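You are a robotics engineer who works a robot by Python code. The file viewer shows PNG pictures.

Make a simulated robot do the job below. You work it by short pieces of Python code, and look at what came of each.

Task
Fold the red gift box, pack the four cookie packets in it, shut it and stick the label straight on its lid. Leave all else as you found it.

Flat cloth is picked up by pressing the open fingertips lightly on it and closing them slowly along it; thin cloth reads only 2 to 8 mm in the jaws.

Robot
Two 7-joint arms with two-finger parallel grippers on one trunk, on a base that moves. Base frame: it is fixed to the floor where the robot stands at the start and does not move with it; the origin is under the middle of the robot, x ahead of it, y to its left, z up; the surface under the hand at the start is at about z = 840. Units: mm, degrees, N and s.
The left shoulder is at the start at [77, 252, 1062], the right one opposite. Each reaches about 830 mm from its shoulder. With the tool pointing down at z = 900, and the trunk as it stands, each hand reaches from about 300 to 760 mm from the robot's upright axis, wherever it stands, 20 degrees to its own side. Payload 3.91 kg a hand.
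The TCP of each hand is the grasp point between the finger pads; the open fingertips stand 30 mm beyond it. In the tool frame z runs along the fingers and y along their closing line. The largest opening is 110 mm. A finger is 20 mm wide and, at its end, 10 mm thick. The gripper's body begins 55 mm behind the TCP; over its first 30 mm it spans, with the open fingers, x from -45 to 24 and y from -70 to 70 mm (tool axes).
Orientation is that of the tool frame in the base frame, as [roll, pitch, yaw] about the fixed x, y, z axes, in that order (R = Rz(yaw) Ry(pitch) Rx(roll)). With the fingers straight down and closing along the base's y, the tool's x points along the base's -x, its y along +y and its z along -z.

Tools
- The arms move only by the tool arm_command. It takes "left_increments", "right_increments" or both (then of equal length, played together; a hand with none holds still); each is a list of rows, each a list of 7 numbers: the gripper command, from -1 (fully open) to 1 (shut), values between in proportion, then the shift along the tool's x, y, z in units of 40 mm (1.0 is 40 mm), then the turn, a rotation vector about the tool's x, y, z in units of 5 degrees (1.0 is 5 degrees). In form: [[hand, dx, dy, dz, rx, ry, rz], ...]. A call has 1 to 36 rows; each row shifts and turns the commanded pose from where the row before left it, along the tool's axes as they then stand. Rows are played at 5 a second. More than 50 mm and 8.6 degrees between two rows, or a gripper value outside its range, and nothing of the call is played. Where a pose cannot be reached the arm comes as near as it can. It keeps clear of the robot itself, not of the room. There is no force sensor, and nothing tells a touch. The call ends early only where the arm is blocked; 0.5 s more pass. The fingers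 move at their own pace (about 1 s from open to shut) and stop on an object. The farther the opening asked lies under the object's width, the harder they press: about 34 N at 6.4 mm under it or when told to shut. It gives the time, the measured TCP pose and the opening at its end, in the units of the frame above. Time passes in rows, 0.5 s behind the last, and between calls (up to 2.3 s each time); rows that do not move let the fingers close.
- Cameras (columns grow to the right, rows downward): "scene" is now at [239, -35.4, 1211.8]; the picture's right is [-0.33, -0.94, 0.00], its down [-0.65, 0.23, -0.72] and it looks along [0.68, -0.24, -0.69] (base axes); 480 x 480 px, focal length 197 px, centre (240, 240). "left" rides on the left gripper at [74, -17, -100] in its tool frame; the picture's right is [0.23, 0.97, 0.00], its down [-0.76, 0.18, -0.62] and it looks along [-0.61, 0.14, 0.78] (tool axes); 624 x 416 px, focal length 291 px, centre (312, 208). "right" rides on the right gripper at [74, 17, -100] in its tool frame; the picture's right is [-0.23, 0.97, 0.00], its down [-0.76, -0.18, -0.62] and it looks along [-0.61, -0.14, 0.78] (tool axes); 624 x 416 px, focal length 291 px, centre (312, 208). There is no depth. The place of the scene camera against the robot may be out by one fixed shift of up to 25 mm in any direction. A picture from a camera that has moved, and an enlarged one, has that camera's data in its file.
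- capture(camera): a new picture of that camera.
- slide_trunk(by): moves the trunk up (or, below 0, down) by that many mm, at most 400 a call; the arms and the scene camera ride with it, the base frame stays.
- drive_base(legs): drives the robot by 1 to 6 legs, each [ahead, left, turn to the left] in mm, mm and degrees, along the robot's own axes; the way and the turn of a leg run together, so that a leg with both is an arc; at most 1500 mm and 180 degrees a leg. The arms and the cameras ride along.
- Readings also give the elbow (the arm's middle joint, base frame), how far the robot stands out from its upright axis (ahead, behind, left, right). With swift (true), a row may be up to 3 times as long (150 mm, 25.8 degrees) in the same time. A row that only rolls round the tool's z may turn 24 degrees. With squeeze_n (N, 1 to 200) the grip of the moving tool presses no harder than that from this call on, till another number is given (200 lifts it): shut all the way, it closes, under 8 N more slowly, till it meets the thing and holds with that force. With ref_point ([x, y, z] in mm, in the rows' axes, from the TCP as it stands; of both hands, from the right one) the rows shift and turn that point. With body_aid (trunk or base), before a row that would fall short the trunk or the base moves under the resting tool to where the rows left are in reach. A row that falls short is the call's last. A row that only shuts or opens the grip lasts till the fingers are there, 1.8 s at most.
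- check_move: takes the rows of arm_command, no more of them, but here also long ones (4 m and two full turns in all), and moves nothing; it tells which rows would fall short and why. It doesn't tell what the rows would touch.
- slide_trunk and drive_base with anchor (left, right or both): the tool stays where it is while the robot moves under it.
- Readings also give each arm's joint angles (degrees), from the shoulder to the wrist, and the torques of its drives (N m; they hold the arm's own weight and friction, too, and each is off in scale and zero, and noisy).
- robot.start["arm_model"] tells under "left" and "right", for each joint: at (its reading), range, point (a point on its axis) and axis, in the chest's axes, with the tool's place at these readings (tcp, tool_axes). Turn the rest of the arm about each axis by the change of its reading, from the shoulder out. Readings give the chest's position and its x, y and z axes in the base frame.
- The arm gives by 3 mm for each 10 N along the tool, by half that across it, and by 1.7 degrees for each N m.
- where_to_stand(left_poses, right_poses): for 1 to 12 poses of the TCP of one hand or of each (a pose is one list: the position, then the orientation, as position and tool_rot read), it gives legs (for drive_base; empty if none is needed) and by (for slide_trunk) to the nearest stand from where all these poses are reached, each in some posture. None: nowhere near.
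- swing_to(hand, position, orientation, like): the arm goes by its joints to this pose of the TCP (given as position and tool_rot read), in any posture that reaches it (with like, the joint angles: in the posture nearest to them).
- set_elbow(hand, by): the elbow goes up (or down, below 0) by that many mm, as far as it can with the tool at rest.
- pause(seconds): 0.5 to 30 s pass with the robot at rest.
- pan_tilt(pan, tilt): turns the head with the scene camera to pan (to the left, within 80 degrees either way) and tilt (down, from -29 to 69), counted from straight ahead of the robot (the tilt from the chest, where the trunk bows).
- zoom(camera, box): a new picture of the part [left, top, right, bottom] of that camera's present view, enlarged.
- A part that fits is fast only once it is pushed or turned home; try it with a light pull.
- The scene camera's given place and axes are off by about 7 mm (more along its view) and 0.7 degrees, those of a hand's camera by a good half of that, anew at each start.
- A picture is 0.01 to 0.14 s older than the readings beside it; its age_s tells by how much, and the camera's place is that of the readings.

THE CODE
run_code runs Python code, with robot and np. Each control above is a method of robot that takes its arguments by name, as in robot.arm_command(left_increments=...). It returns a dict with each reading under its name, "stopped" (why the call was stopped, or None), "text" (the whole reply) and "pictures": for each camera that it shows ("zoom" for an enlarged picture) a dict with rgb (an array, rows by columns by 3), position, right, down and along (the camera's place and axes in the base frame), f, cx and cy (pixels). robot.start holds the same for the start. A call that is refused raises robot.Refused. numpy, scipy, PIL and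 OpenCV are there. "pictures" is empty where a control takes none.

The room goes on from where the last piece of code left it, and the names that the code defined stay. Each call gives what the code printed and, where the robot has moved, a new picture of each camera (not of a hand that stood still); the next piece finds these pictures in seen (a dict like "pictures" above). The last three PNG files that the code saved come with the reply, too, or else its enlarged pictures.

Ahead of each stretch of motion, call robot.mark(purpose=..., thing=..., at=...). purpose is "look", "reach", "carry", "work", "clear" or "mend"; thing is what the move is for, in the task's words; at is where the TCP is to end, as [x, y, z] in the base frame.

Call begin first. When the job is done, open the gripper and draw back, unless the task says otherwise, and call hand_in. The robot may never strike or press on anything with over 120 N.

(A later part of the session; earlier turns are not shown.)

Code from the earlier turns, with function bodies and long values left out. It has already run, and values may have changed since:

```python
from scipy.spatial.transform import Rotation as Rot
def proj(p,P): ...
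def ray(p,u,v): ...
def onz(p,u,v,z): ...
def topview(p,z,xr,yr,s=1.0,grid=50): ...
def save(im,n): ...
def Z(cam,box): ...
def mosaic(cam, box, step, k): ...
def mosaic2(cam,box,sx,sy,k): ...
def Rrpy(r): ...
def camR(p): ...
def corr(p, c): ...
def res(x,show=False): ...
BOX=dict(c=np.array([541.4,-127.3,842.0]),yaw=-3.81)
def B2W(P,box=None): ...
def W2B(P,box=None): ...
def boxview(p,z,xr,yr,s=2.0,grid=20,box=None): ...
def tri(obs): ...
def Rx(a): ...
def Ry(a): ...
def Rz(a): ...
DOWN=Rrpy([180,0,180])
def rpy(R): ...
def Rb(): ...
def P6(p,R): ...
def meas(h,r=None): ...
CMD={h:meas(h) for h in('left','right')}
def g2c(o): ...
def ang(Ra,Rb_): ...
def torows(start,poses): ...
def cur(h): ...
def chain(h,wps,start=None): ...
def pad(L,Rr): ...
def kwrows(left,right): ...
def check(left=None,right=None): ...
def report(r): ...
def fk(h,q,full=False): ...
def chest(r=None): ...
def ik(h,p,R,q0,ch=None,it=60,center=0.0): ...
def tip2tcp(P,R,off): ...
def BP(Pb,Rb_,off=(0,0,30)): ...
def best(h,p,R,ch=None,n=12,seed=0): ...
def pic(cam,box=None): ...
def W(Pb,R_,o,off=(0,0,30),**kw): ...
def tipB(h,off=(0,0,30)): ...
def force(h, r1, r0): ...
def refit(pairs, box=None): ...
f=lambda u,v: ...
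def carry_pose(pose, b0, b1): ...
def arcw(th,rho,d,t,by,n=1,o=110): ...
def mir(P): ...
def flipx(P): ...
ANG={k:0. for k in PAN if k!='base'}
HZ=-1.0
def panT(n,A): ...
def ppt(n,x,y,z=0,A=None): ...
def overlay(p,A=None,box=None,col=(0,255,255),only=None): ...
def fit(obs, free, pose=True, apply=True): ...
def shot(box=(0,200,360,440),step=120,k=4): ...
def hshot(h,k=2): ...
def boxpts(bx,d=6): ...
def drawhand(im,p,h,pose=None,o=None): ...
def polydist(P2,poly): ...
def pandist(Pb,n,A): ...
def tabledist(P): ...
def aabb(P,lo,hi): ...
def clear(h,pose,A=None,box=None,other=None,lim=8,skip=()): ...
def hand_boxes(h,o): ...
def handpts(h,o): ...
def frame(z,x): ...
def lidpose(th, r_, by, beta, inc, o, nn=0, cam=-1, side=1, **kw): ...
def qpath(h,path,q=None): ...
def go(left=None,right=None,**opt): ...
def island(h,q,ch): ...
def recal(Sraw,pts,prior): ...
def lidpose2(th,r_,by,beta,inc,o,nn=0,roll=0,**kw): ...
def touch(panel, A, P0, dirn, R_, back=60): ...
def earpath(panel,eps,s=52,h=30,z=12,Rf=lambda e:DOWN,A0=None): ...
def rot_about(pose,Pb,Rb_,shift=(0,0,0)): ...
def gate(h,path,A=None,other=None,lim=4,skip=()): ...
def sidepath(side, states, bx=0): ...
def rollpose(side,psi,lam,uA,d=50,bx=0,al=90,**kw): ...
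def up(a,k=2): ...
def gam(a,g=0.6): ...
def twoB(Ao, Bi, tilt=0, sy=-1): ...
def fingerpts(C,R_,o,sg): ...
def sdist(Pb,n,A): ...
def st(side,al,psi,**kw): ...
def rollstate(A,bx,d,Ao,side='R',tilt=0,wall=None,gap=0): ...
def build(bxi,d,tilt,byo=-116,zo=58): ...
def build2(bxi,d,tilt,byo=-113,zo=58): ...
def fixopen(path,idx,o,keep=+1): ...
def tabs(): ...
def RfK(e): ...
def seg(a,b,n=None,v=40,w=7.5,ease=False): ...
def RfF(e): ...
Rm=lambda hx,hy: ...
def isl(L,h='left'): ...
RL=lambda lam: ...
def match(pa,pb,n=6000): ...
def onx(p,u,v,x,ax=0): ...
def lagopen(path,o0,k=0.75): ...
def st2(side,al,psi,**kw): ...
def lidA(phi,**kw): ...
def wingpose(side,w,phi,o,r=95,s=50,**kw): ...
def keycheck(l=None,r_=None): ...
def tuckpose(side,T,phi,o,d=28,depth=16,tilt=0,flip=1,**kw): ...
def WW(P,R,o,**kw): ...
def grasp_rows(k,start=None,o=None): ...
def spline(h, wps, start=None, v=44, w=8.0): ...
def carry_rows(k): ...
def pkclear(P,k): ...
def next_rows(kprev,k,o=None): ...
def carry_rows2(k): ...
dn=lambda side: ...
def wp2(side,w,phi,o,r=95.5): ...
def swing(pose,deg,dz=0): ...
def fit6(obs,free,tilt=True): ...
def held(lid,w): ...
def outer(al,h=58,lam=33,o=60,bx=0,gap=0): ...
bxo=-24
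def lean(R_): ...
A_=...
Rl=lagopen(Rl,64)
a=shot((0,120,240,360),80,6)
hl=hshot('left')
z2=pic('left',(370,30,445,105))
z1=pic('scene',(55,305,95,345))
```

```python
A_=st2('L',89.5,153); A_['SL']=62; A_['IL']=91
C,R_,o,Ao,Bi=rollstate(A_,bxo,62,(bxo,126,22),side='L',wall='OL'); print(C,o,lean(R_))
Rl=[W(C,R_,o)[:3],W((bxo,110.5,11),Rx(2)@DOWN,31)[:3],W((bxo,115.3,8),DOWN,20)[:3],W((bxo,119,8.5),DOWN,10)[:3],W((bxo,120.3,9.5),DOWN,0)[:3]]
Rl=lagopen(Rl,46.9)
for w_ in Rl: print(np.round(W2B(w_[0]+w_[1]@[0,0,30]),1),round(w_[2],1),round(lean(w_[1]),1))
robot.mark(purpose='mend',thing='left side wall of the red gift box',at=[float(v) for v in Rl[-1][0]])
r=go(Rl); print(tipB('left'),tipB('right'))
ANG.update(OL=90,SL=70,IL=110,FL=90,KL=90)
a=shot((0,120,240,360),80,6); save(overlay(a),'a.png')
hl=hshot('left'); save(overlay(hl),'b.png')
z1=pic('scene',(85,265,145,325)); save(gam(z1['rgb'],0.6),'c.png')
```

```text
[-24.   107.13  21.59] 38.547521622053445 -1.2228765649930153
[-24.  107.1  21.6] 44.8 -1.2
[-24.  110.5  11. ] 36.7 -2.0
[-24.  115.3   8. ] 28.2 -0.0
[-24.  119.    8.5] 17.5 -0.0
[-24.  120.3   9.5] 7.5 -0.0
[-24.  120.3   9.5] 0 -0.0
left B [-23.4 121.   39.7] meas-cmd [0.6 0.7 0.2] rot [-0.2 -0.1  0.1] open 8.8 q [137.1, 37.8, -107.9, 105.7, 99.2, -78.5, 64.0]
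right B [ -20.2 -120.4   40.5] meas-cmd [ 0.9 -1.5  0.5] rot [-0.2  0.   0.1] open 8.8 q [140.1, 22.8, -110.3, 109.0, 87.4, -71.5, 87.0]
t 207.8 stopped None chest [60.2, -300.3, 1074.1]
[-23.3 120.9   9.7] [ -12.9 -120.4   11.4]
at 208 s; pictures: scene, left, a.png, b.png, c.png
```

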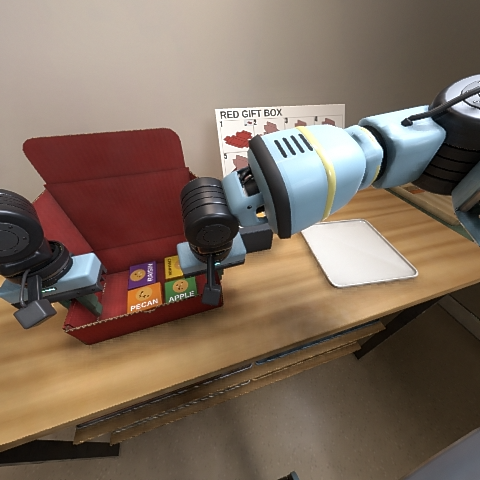

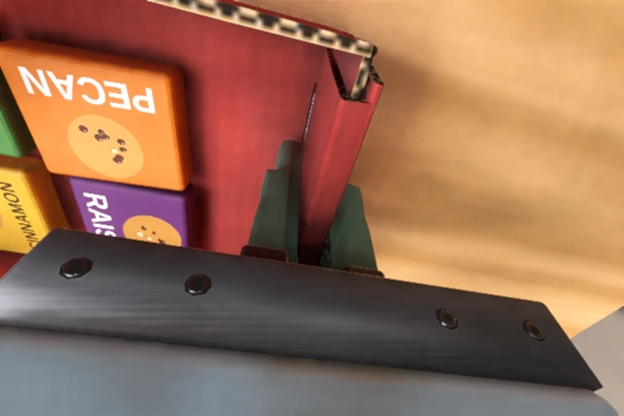

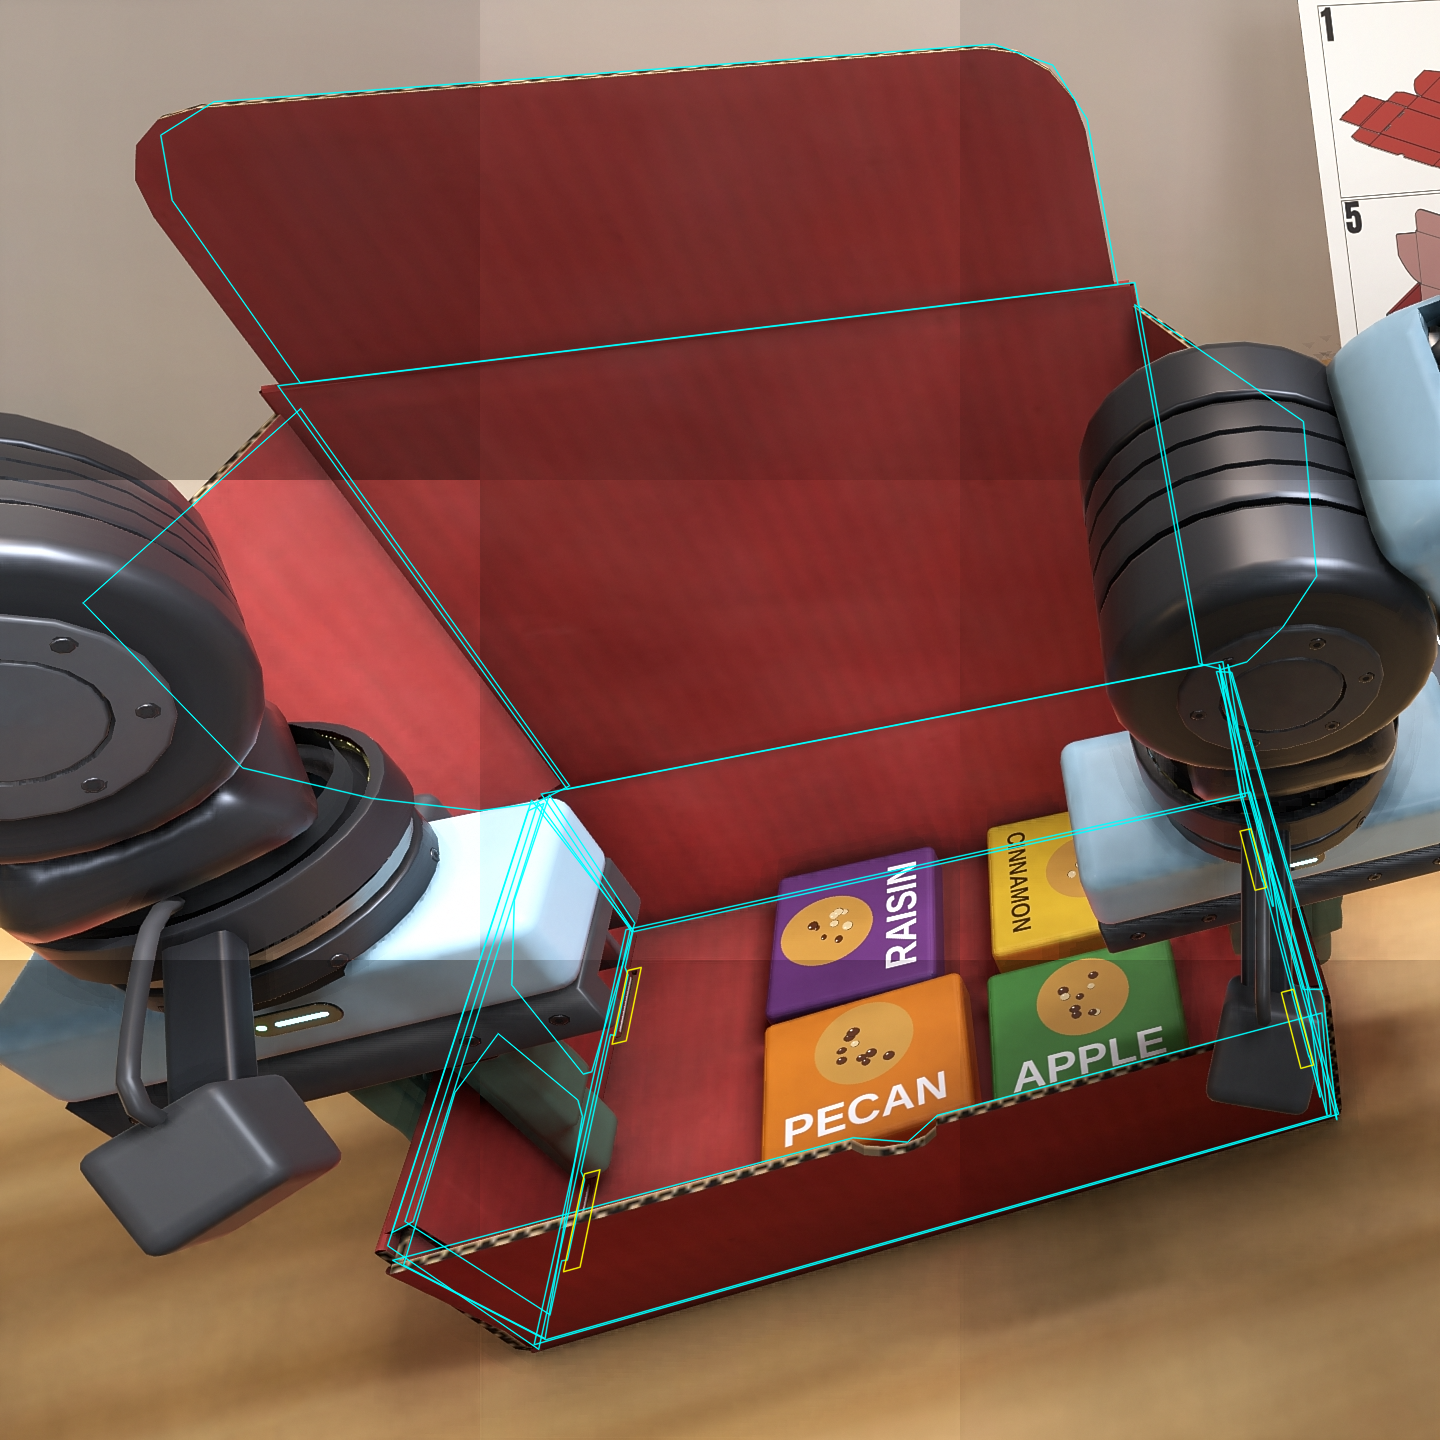

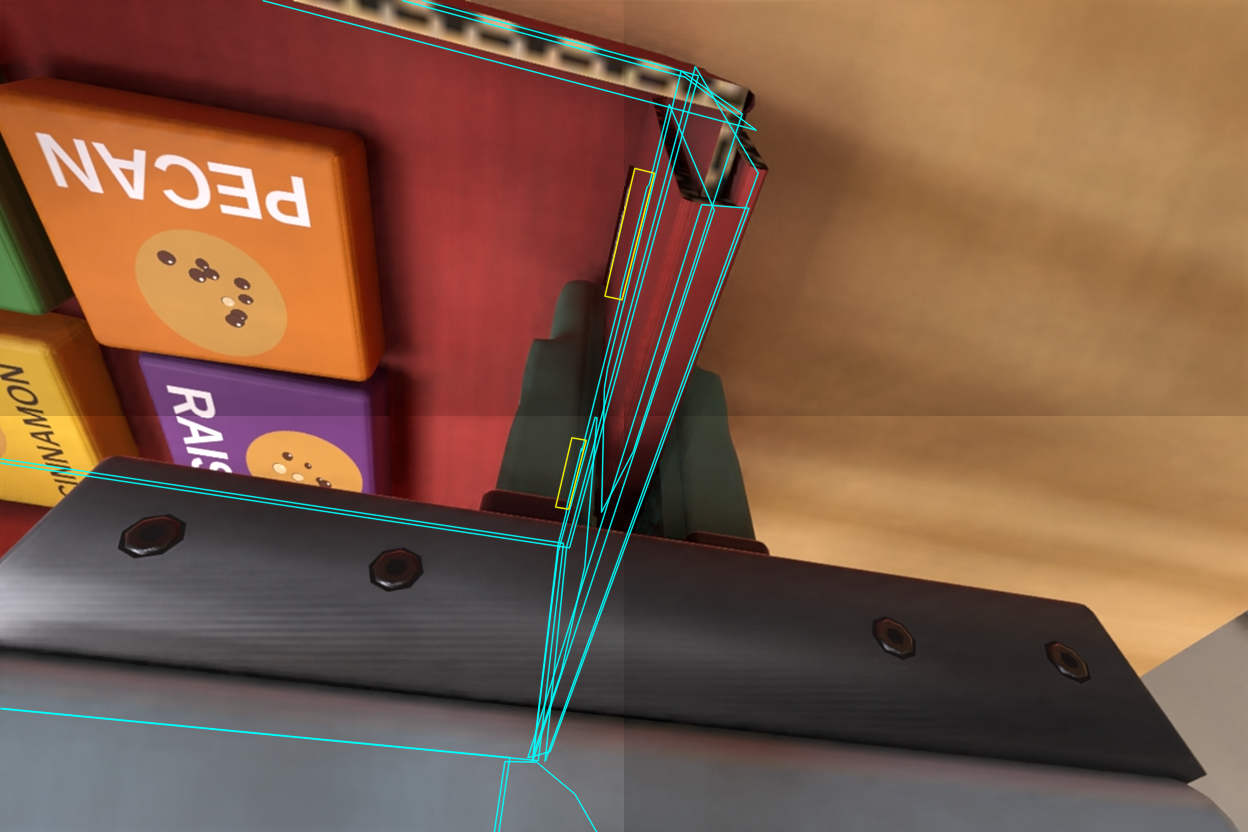

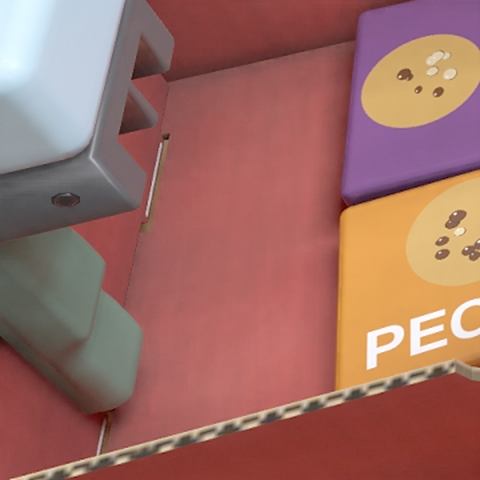

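```python
z1=pic('scene',(94,277,114,297)); save(gam(z1['rgb'],0.6),'a.png')
z2=pic('left',(290,35,392,150)); save(gam(z2['rgb'],0.6),'b.png')
hr=pic('right'); z3=pic('right',(230,30,350,190)); save(gam(z3['rgb'],0.6),'c.png')
print(z1['rgb'].shape,z2['rgb'].shape,z3['rgb'].shape)
```

```text
(480, 480, 3) (416, 624, 3) (416, 624, 3)
at 208 s; pictures: a.png, b.png, c.png
```

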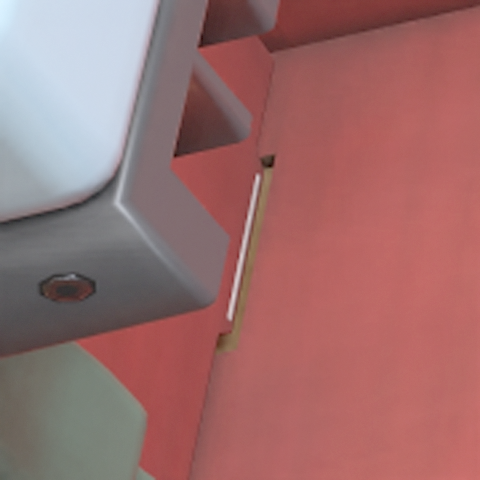

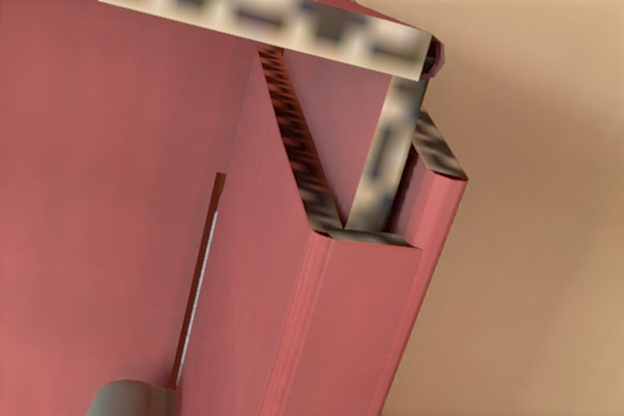

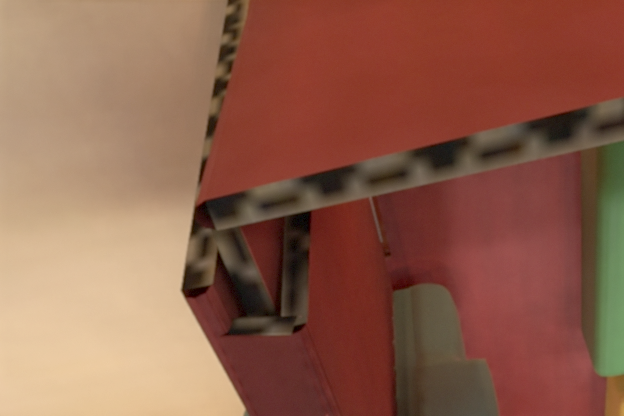

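```python
print(ppt('IL',0,274.1,0,dict(ANG,SL=90,IL=90)),ppt('IL',0,277,-2.7,dict(ANG,SL=90,IL=90)),ppt('SL',0,200,-2.7,dict(ANG,SL=90,IL=90)),HZ)
ANG.update(SL=85,IL=95)
P1=[W((-24,120.5,9.5),DOWN,21)[:3],W((-20,120.5,48),DOWN,21)[:3],W((-15,120.3,86),DOWN,21)[:3],W((-13,120,88),DOWN,17)[:3],W((-12,119.5,86),DOWN,0)[:3],W((-12,119.5,77),DOWN,0)[:3],W((-12,119.5,71),DOWN,0)[:3],W((-12,119.5,66.5),DOWN,0)[:3]]
gate('left',P1,other=cur('right'),lim=4)
robot.mark(purpose='work',thing='left side wall of the red gift box (press its tabs home)',at=[float(v) for v in P1[-1][0]])
r=go(P1); print(tipB('left'),tipB('right'))
z1=pic('scene',(94,277,114,297)); save(gam(z1['rgb'],0.6),'a.png')
hl=hshot('left'); save(overlay(hl),'b.png')
a=shot((0,120,240,360),80,6); save(overlay(a),'c.png')
```

```text
[  0.  117.8   1.7] [  0.  115.1  -1.2] [  0.  119.8  74.5] -1.0
left 5 {'tip-SL': 2.1, 'tip-IL': 3.7}
left 6 {'tip-OL': 0.0, 'tip-SL': 0.0, 'tip-IL': 0.0}
left 7 {'tip-FL': 1.3, 'tip-OL': 0.0, 'tip-SL': 0.0, 'tip-IL': 0.0}
left B [-11.8 119.3 105. ] meas-cmd [ 0.2 -0.2  8.5] rot [-0.2 -0.3  0.1] open 0.1 q [143.1, 36.8, -104.9, 101.5, 105.8, -84.4, 60.6]
right B [ -20.1 -120.8   40.5] meas-cmd [ 1.  -1.9  0.5] rot [-0.3  0.   0.1] open 8.8 q [140.2, 22.9, -110.2, 108.9, 87.6, -71.6, 86.7]
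t 210.0 stopped None chest [59.7, -301.1, 1074.4]
[-11.7 119.2  75. ] [ -12.8 -120.8   11.4]
at 210 s; pictures: scene, left, a.png, b.png, c.png
```

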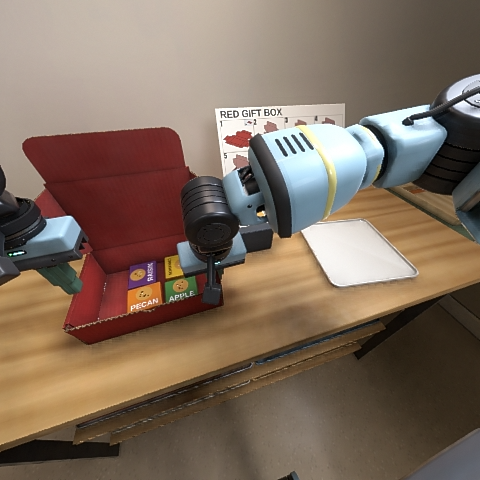

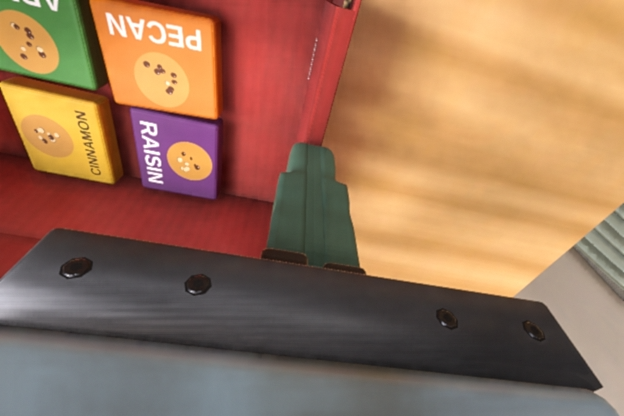

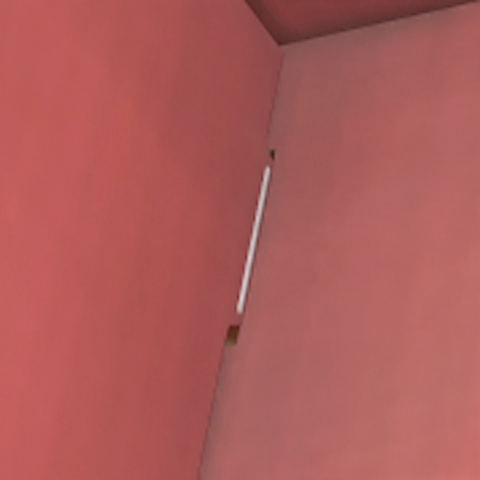

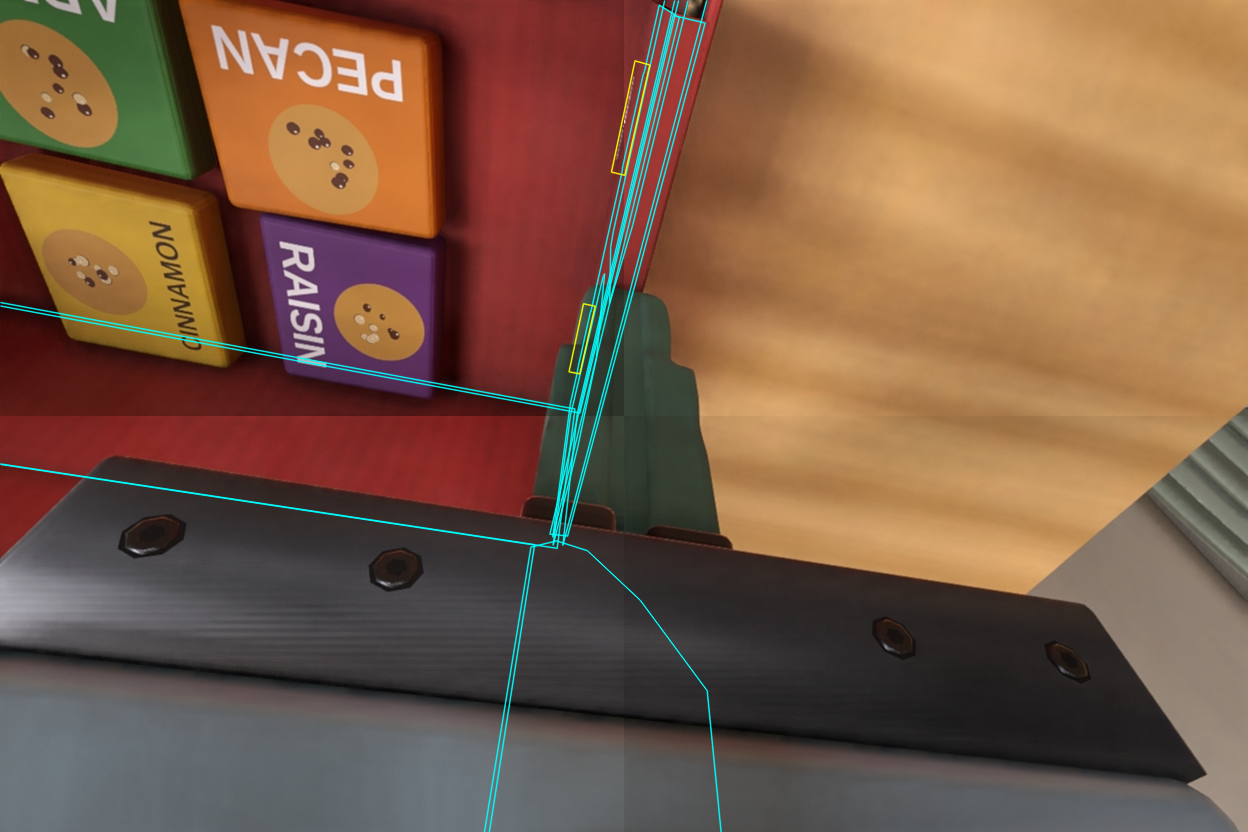

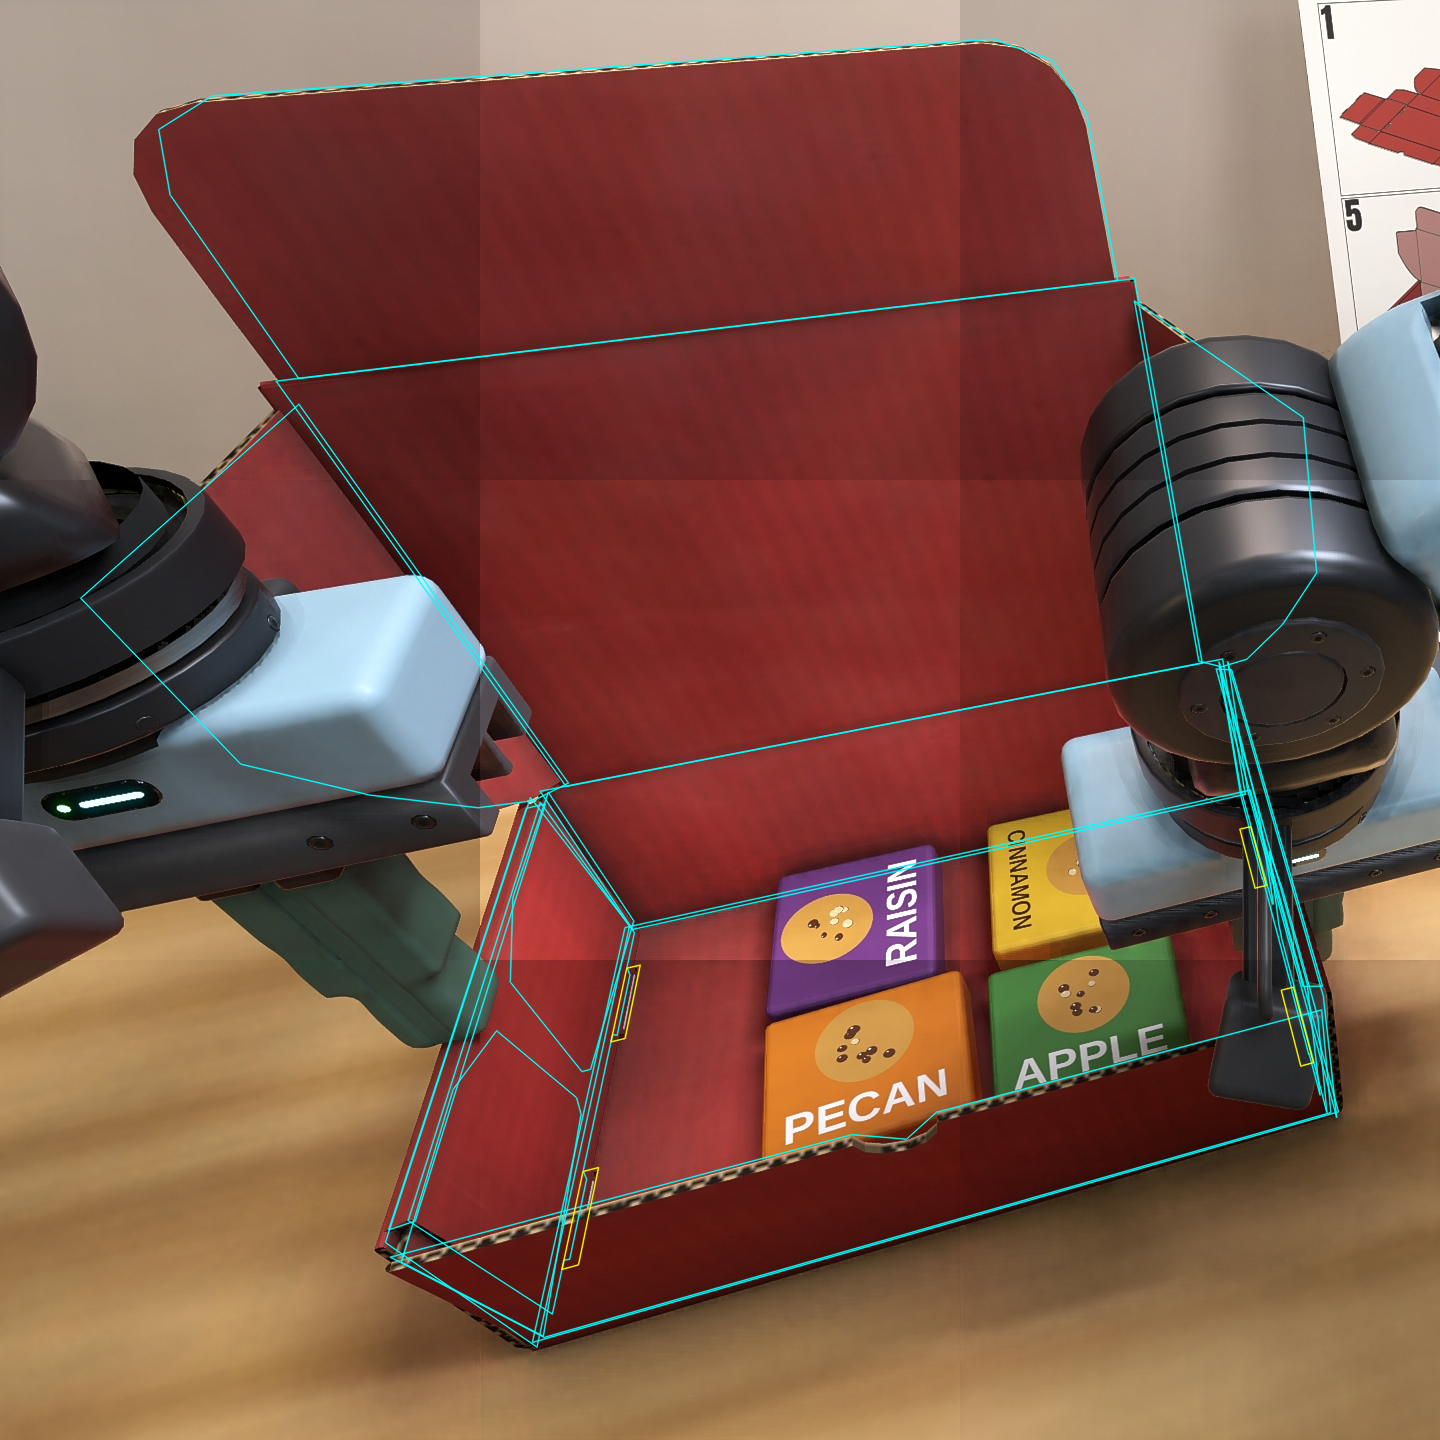

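```python
save(a['rgb'][0:500,100:600].repeat(2,0).repeat(2,1),'a.png')
save(a['rgb'][0:500,900:1400].repeat(2,0).repeat(2,1),'b.png')
def wingfork(side,w,phi,o,r=98,s=50,tilt=6,gap=0,K=None,**kw):
    sy=1 if side=='L' else -1; A=dict(ANG)
    if K is not None: A['K']=K
    A['lid']=180-A['K']-phi; A['W'+side]=w
    R,t=panT('W'+side,A); c,s_=np.cos(np.radians(tilt)),np.sin(np.radians(tilt))
    er,es=R[:,0],sy*R[:,1]
    return W(ppt('W'+side,151.5+r,sy*(112+s),-2.7-gap+o/2,A),frame(-(er*c+es*s_),es*c-er*s_),o,**kw)
for w,phi in[(48,91),(70,96),(97,96),(97,70),(97,48)]:
    A_=lidA(phi,WL=w,WR=w)
    l=wingfork('L',w,phi,12); rr=wingfork('R',w,phi,12)
    print(w,phi,np.round(W2B(l[0]+l[1]@[0,0,30])),clear('left',l,A_,other=rr,lim=12),clear('right',rr,A_,lim=12))
```

```text
48 91 [ 47. 142. 170.] {'tip-WL': 0.0, 'fing-WL': 0.0} {'tip-WR': 0.0, 'fing-WR': 0.0}
70 96 [ 47. 125. 174.] {'tip-WL': 0.0, 'fing-WL': 0.0} {'tip-WR': 0.0, 'fing-WR': 0.0}
97 96 [ 47. 102. 174.] {'tip-WL': 0.0, 'fing-WL': 0.0, 'xbox-T': 10.9} {'tip-WR': 0.0, 'fing-WR': 0.0, 'xbox-T': 10.9}
97 70 [  6. 102. 147.] {'tip-WL': 0.0, 'fing-WL': 0.0, 'xbox-T': 10.9} {'tip-WR': 0.0, 'fing-WR': 0.0, 'xbox-T': 10.9}
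97 48 [-17. 102. 111.] {'tip-WL': 0.0, 'fing-WL': 0.0, 'xbox-T': 10.9} {'tip-WR': 0.0, 'fing-WR': 0.0, 'xbox-T': 10.9}
at 210 s; pictures: a.png, b.png
```

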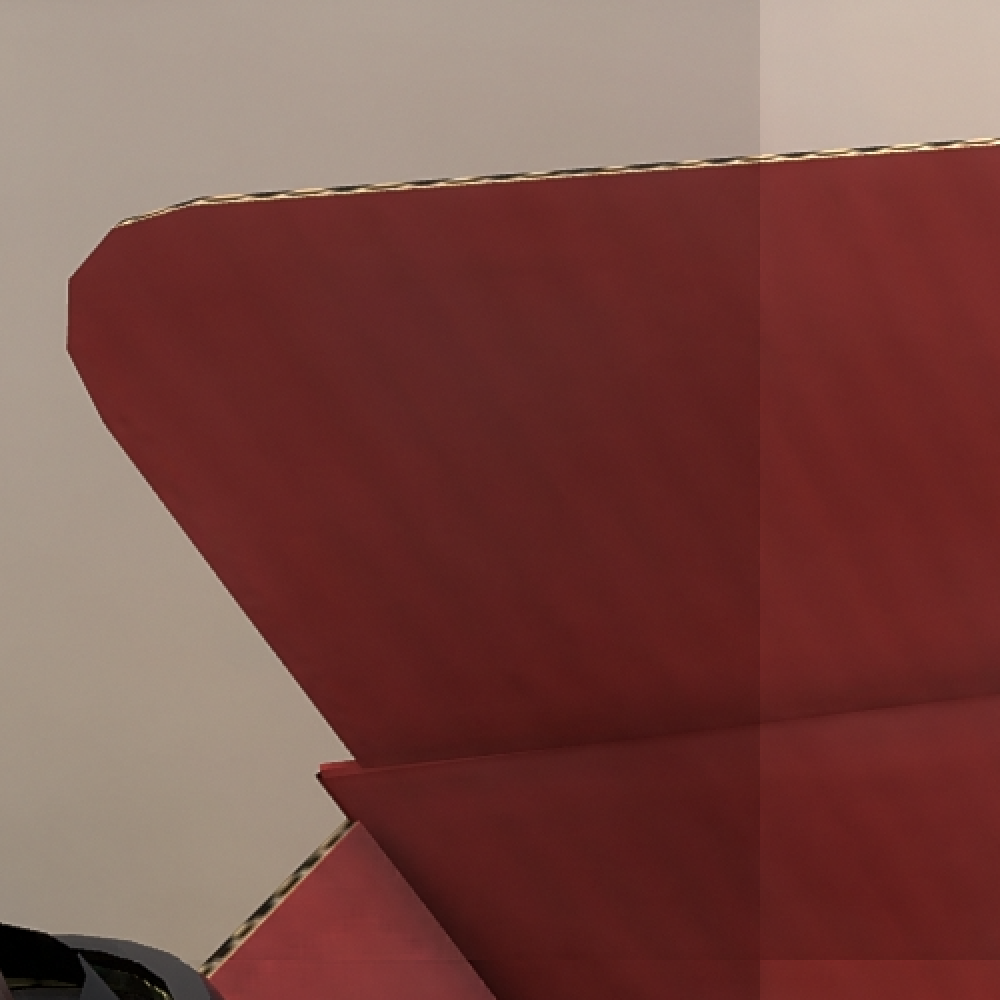

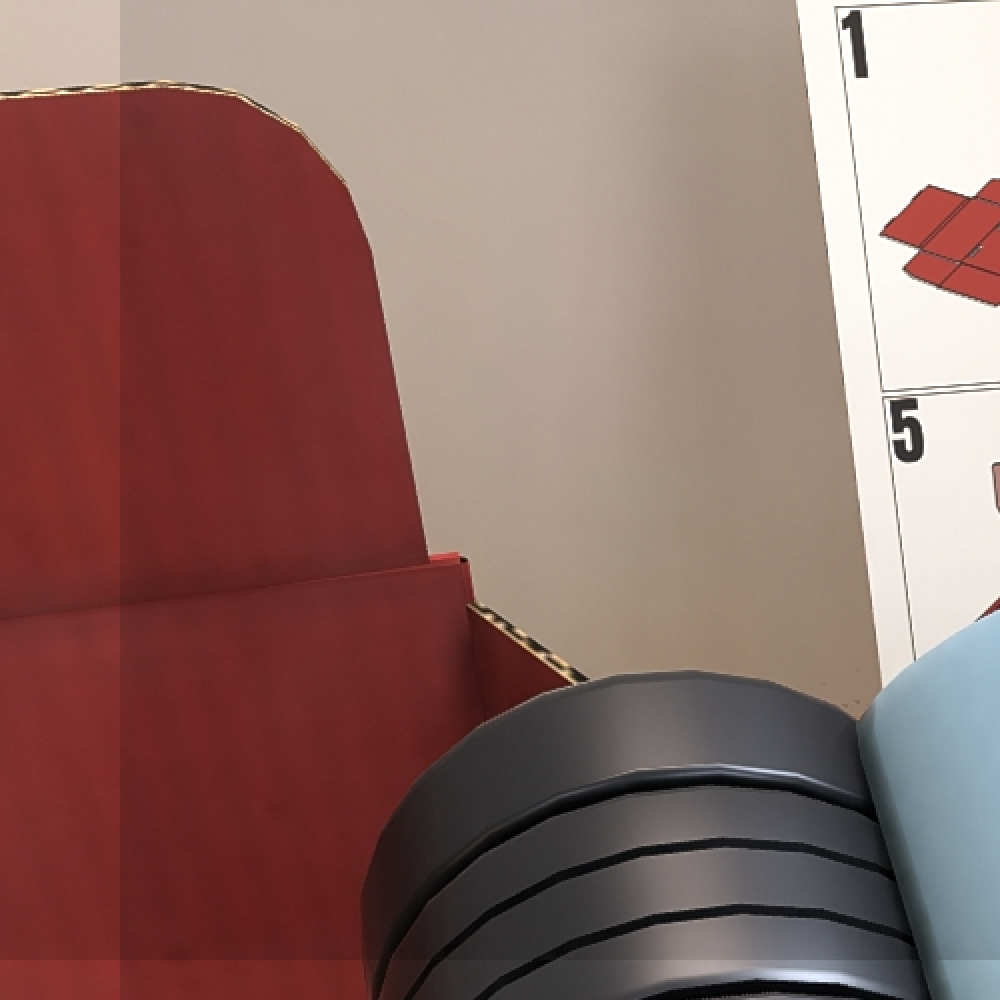

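```python
obs=[(a,'lid',305,112.4,259.5,387.5),(a,'lid',305,-112.4,1133,281.5),(a,'T',305,107.3,279,382),(a,'T',305,-107.3,1115,282),(a,'WL',298,112,279,411),
(a,'F',-151.8,120.5,386,1271,-2.7),(a,'F',-151.8,-11,937,1119,-2.7),(a,'base',79,115,630,930),(a,'OL',-80.3,123,533,1349,-2.7),(a,'OR',-80.3,-123,1342,1114,-2.7)]
fit(obs,['lid','F'],apply=False)
fit(obs,['lid','F','K'],apply=False)
fit(obs,['lid','F'],pose=False,apply=False)
```

```text
dpose [0.2 1.2 0.8] {'lid': 5.0, 'F': 85.7} res mm [0.6 2.  1.3 1.6 1.  0.2 0.2 4.  2.3 1.3]
dpose [0.1 1.2 0.8] {'lid': -0.4, 'F': 85.7, 'K': 88.7} res mm [0.5 1.9 1.2 1.5 0.8 0.2 0.2 4.1 2.3 1.2]
dpose [-0.  0.  0.] {'lid': 6.0, 'F': 85.1} res mm [2.3 1.3 3.2 1.8 3.4 0.6 0.8 6.9 1.9 0.8]
at 210 s; pictures: none, as the robot has not moved
```

```python
BOX['c'][1]+=0.5; BOX['yaw']=-0.9; ANG.update(lid=5,K=85,F=85.3)
hovL=wingfork('L',48,90,26,r=143,gap=11); hovR=wingfork('R',50,90,26,r=143,gap=11)
def mid(a_,b_,f):
    from scipy.spatial.transform import Slerp
    return Slerp([0,1],Rot.from_matrix([a_,b_]))(f).as_matrix()
cL,cR=cur('left'),cur('right')
L=spline('left',[WW(B2W((-12,121,112)),mid(cL[1],hovL[1],0.15),8),WW(B2W((-2,133,185)),mid(cL[1],hovL[1],0.6),24),WW(B2W((20,143,219)),mid(cL[1],hovL[1],0.9),26),hovL],v=34,w=7)
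R0=(cR[0],cR[1],22.)
Rr=[R0]+spline('right',[WW(B2W((-14,-120.8,88)),mid(cR[1],hovR[1],0.03),22),WW(B2W((-4,-133,180)),mid(cR[1],hovR[1],0.55),26),WW(B2W((20,-143,219)),mid(cR[1],hovR[1],0.9),26),hovR],start=R0,v=42,w=8)
print(len(L),len(Rr))
gate('left',L,lim=6); gate('right',Rr,lim=5)
keycheck(L,Rr)
# later phases: reach test
LL=L+[wingfork('L',w,phi,12)[:3] for w,phi in[(48,90),(70,96),(97,96),(97,70),(97,48)]]
RR=Rr+[wingfork('R',w,phi,12)[:3] for w,phi in[(50,90),(70,96),(97,96),(97,70),(97,48)]]
l_,r__=pad(L,Rr)
keycheck(l_+LL[len(L):],r__+RR[len(Rr):])
```

```text
7 8
    every row is in reach
    every row is in reach
at 210 s; pictures: scene
```

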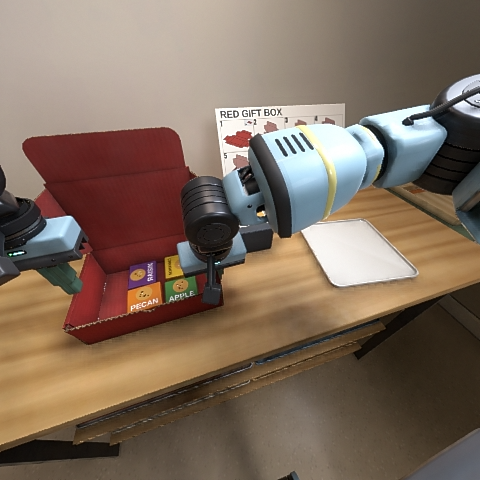

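```python
robot.mark(purpose='reach',thing='wings of the lid of the red gift box',at=[float(v) for v in hovR[0]])
r=go([cL]+L,Rr); print(tipB('left'),tipB('right'))
a=shot((0,120,240,360),80,6); save(overlay(a),'c.png')
hl=hshot('left'); save(overlay(hl),'a.png')
hr=hshot('right'); save(overlay(hr),'b.png')
```

```text
left B [ 44.7 149.4 246.9] meas-cmd [-1.   2.   2.8] rot [-0.1  0.1  0.4] open 25.8 q [148.4, 34.1, -93.7, 80.4, 109.5, -98.3, 5.6]
right B [  45.9 -145.8  242.5] meas-cmd [ 1.5  0.1 -1.6] rot [-0.   0.5  0.1] open 27.0 q [147.4, 21.0, -92.6, 76.1, 110.1, -96.3, 17.3]
t 213.0 stopped None chest [58.9, -301.5, 1074.6]
[ 47.  147.2 217.1] [  48.1 -143.8  212.6]
at 213 s; pictures: scene, right, left, c.png, a.png, b.png
```

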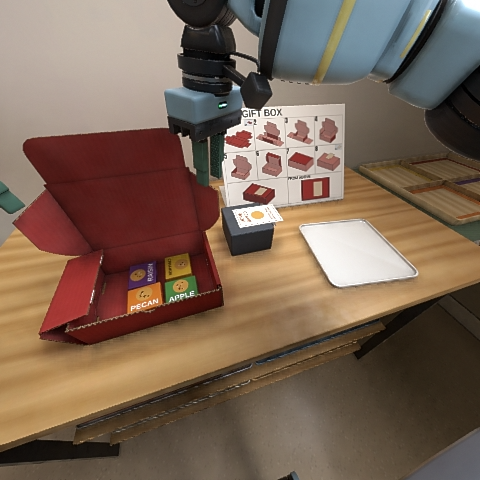

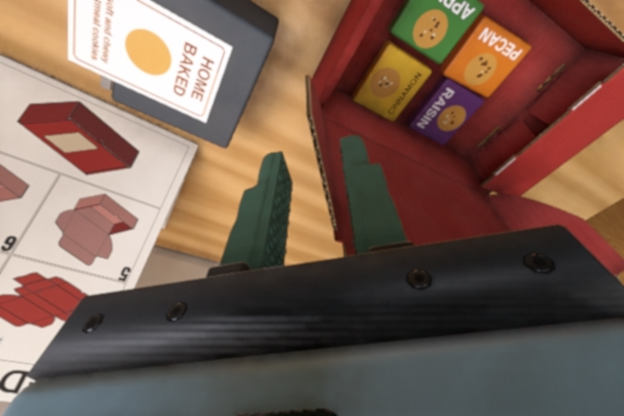

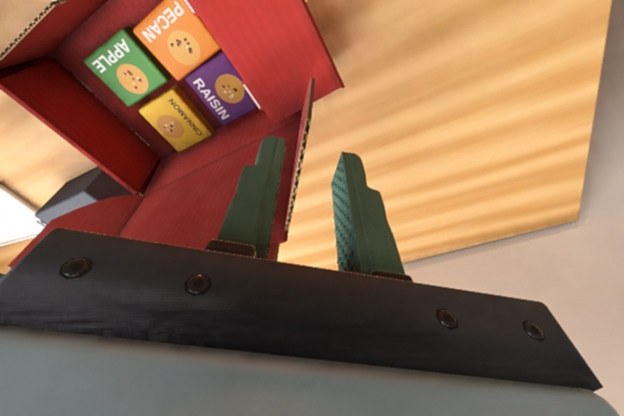

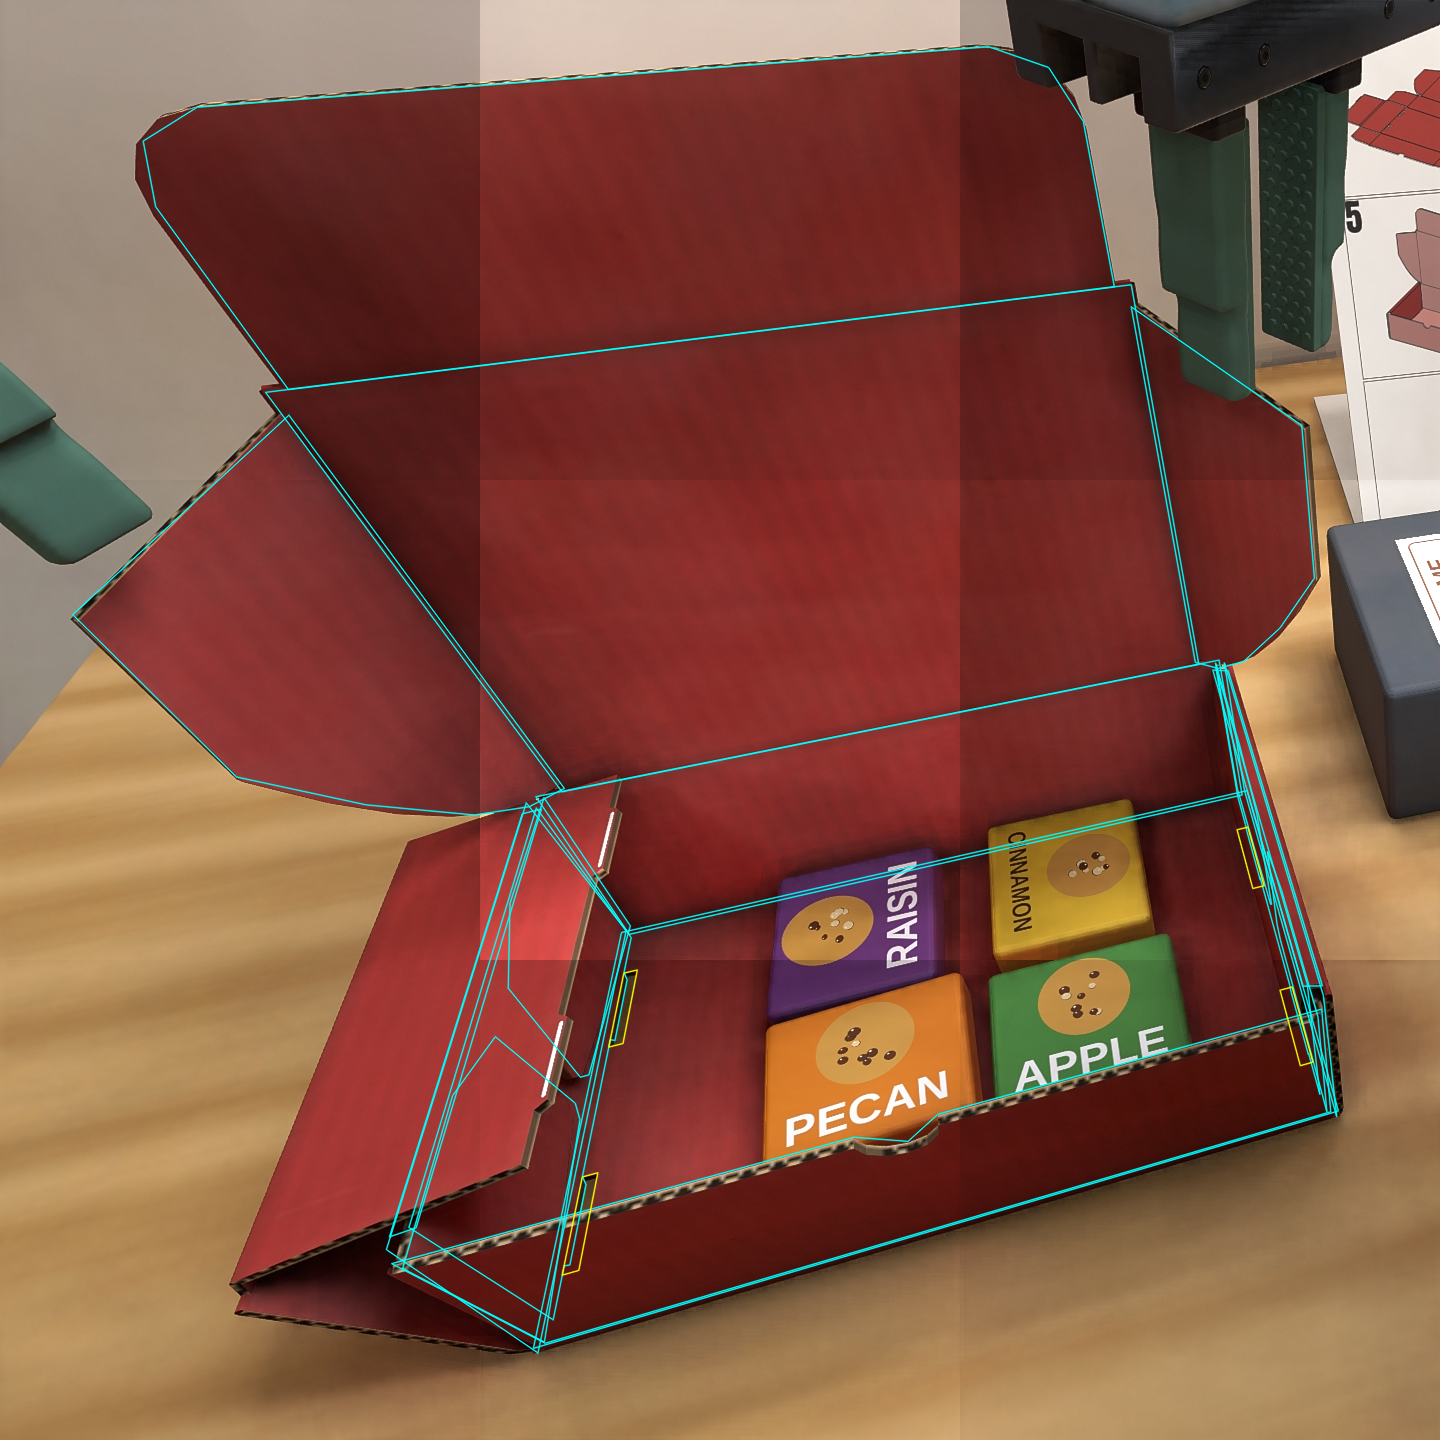

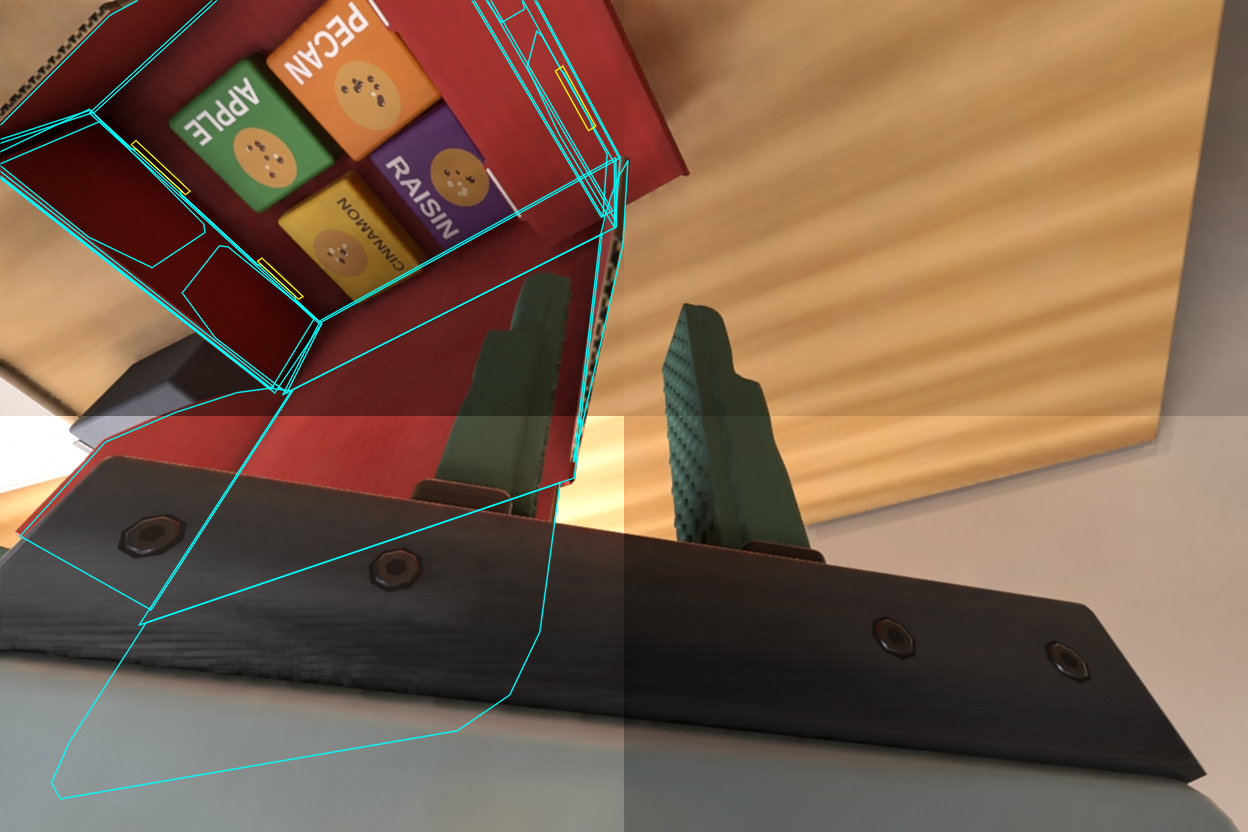

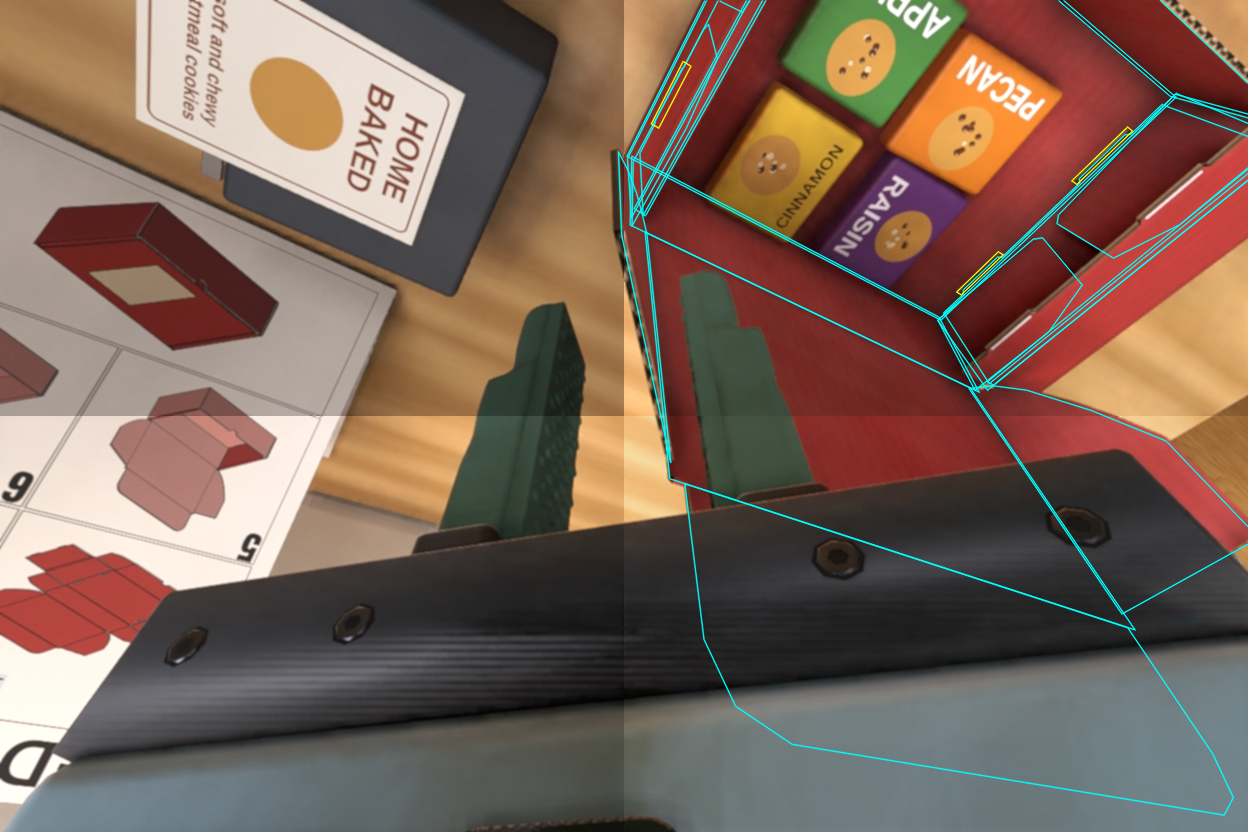

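```python
z1=pic('left',(56,62,110,104)); save(gam(z1['rgb'],0.45),'a.png')
z2=pic('left',(116,120,166,156)); save(gam(z2['rgb'],0.45),'b.png')
z3=pic('scene',(84,284,104,308)); save(gam(z3['rgb'],0.7),'c.png')
```

```text
at 213 s; pictures: a.png, b.png, c.png
```

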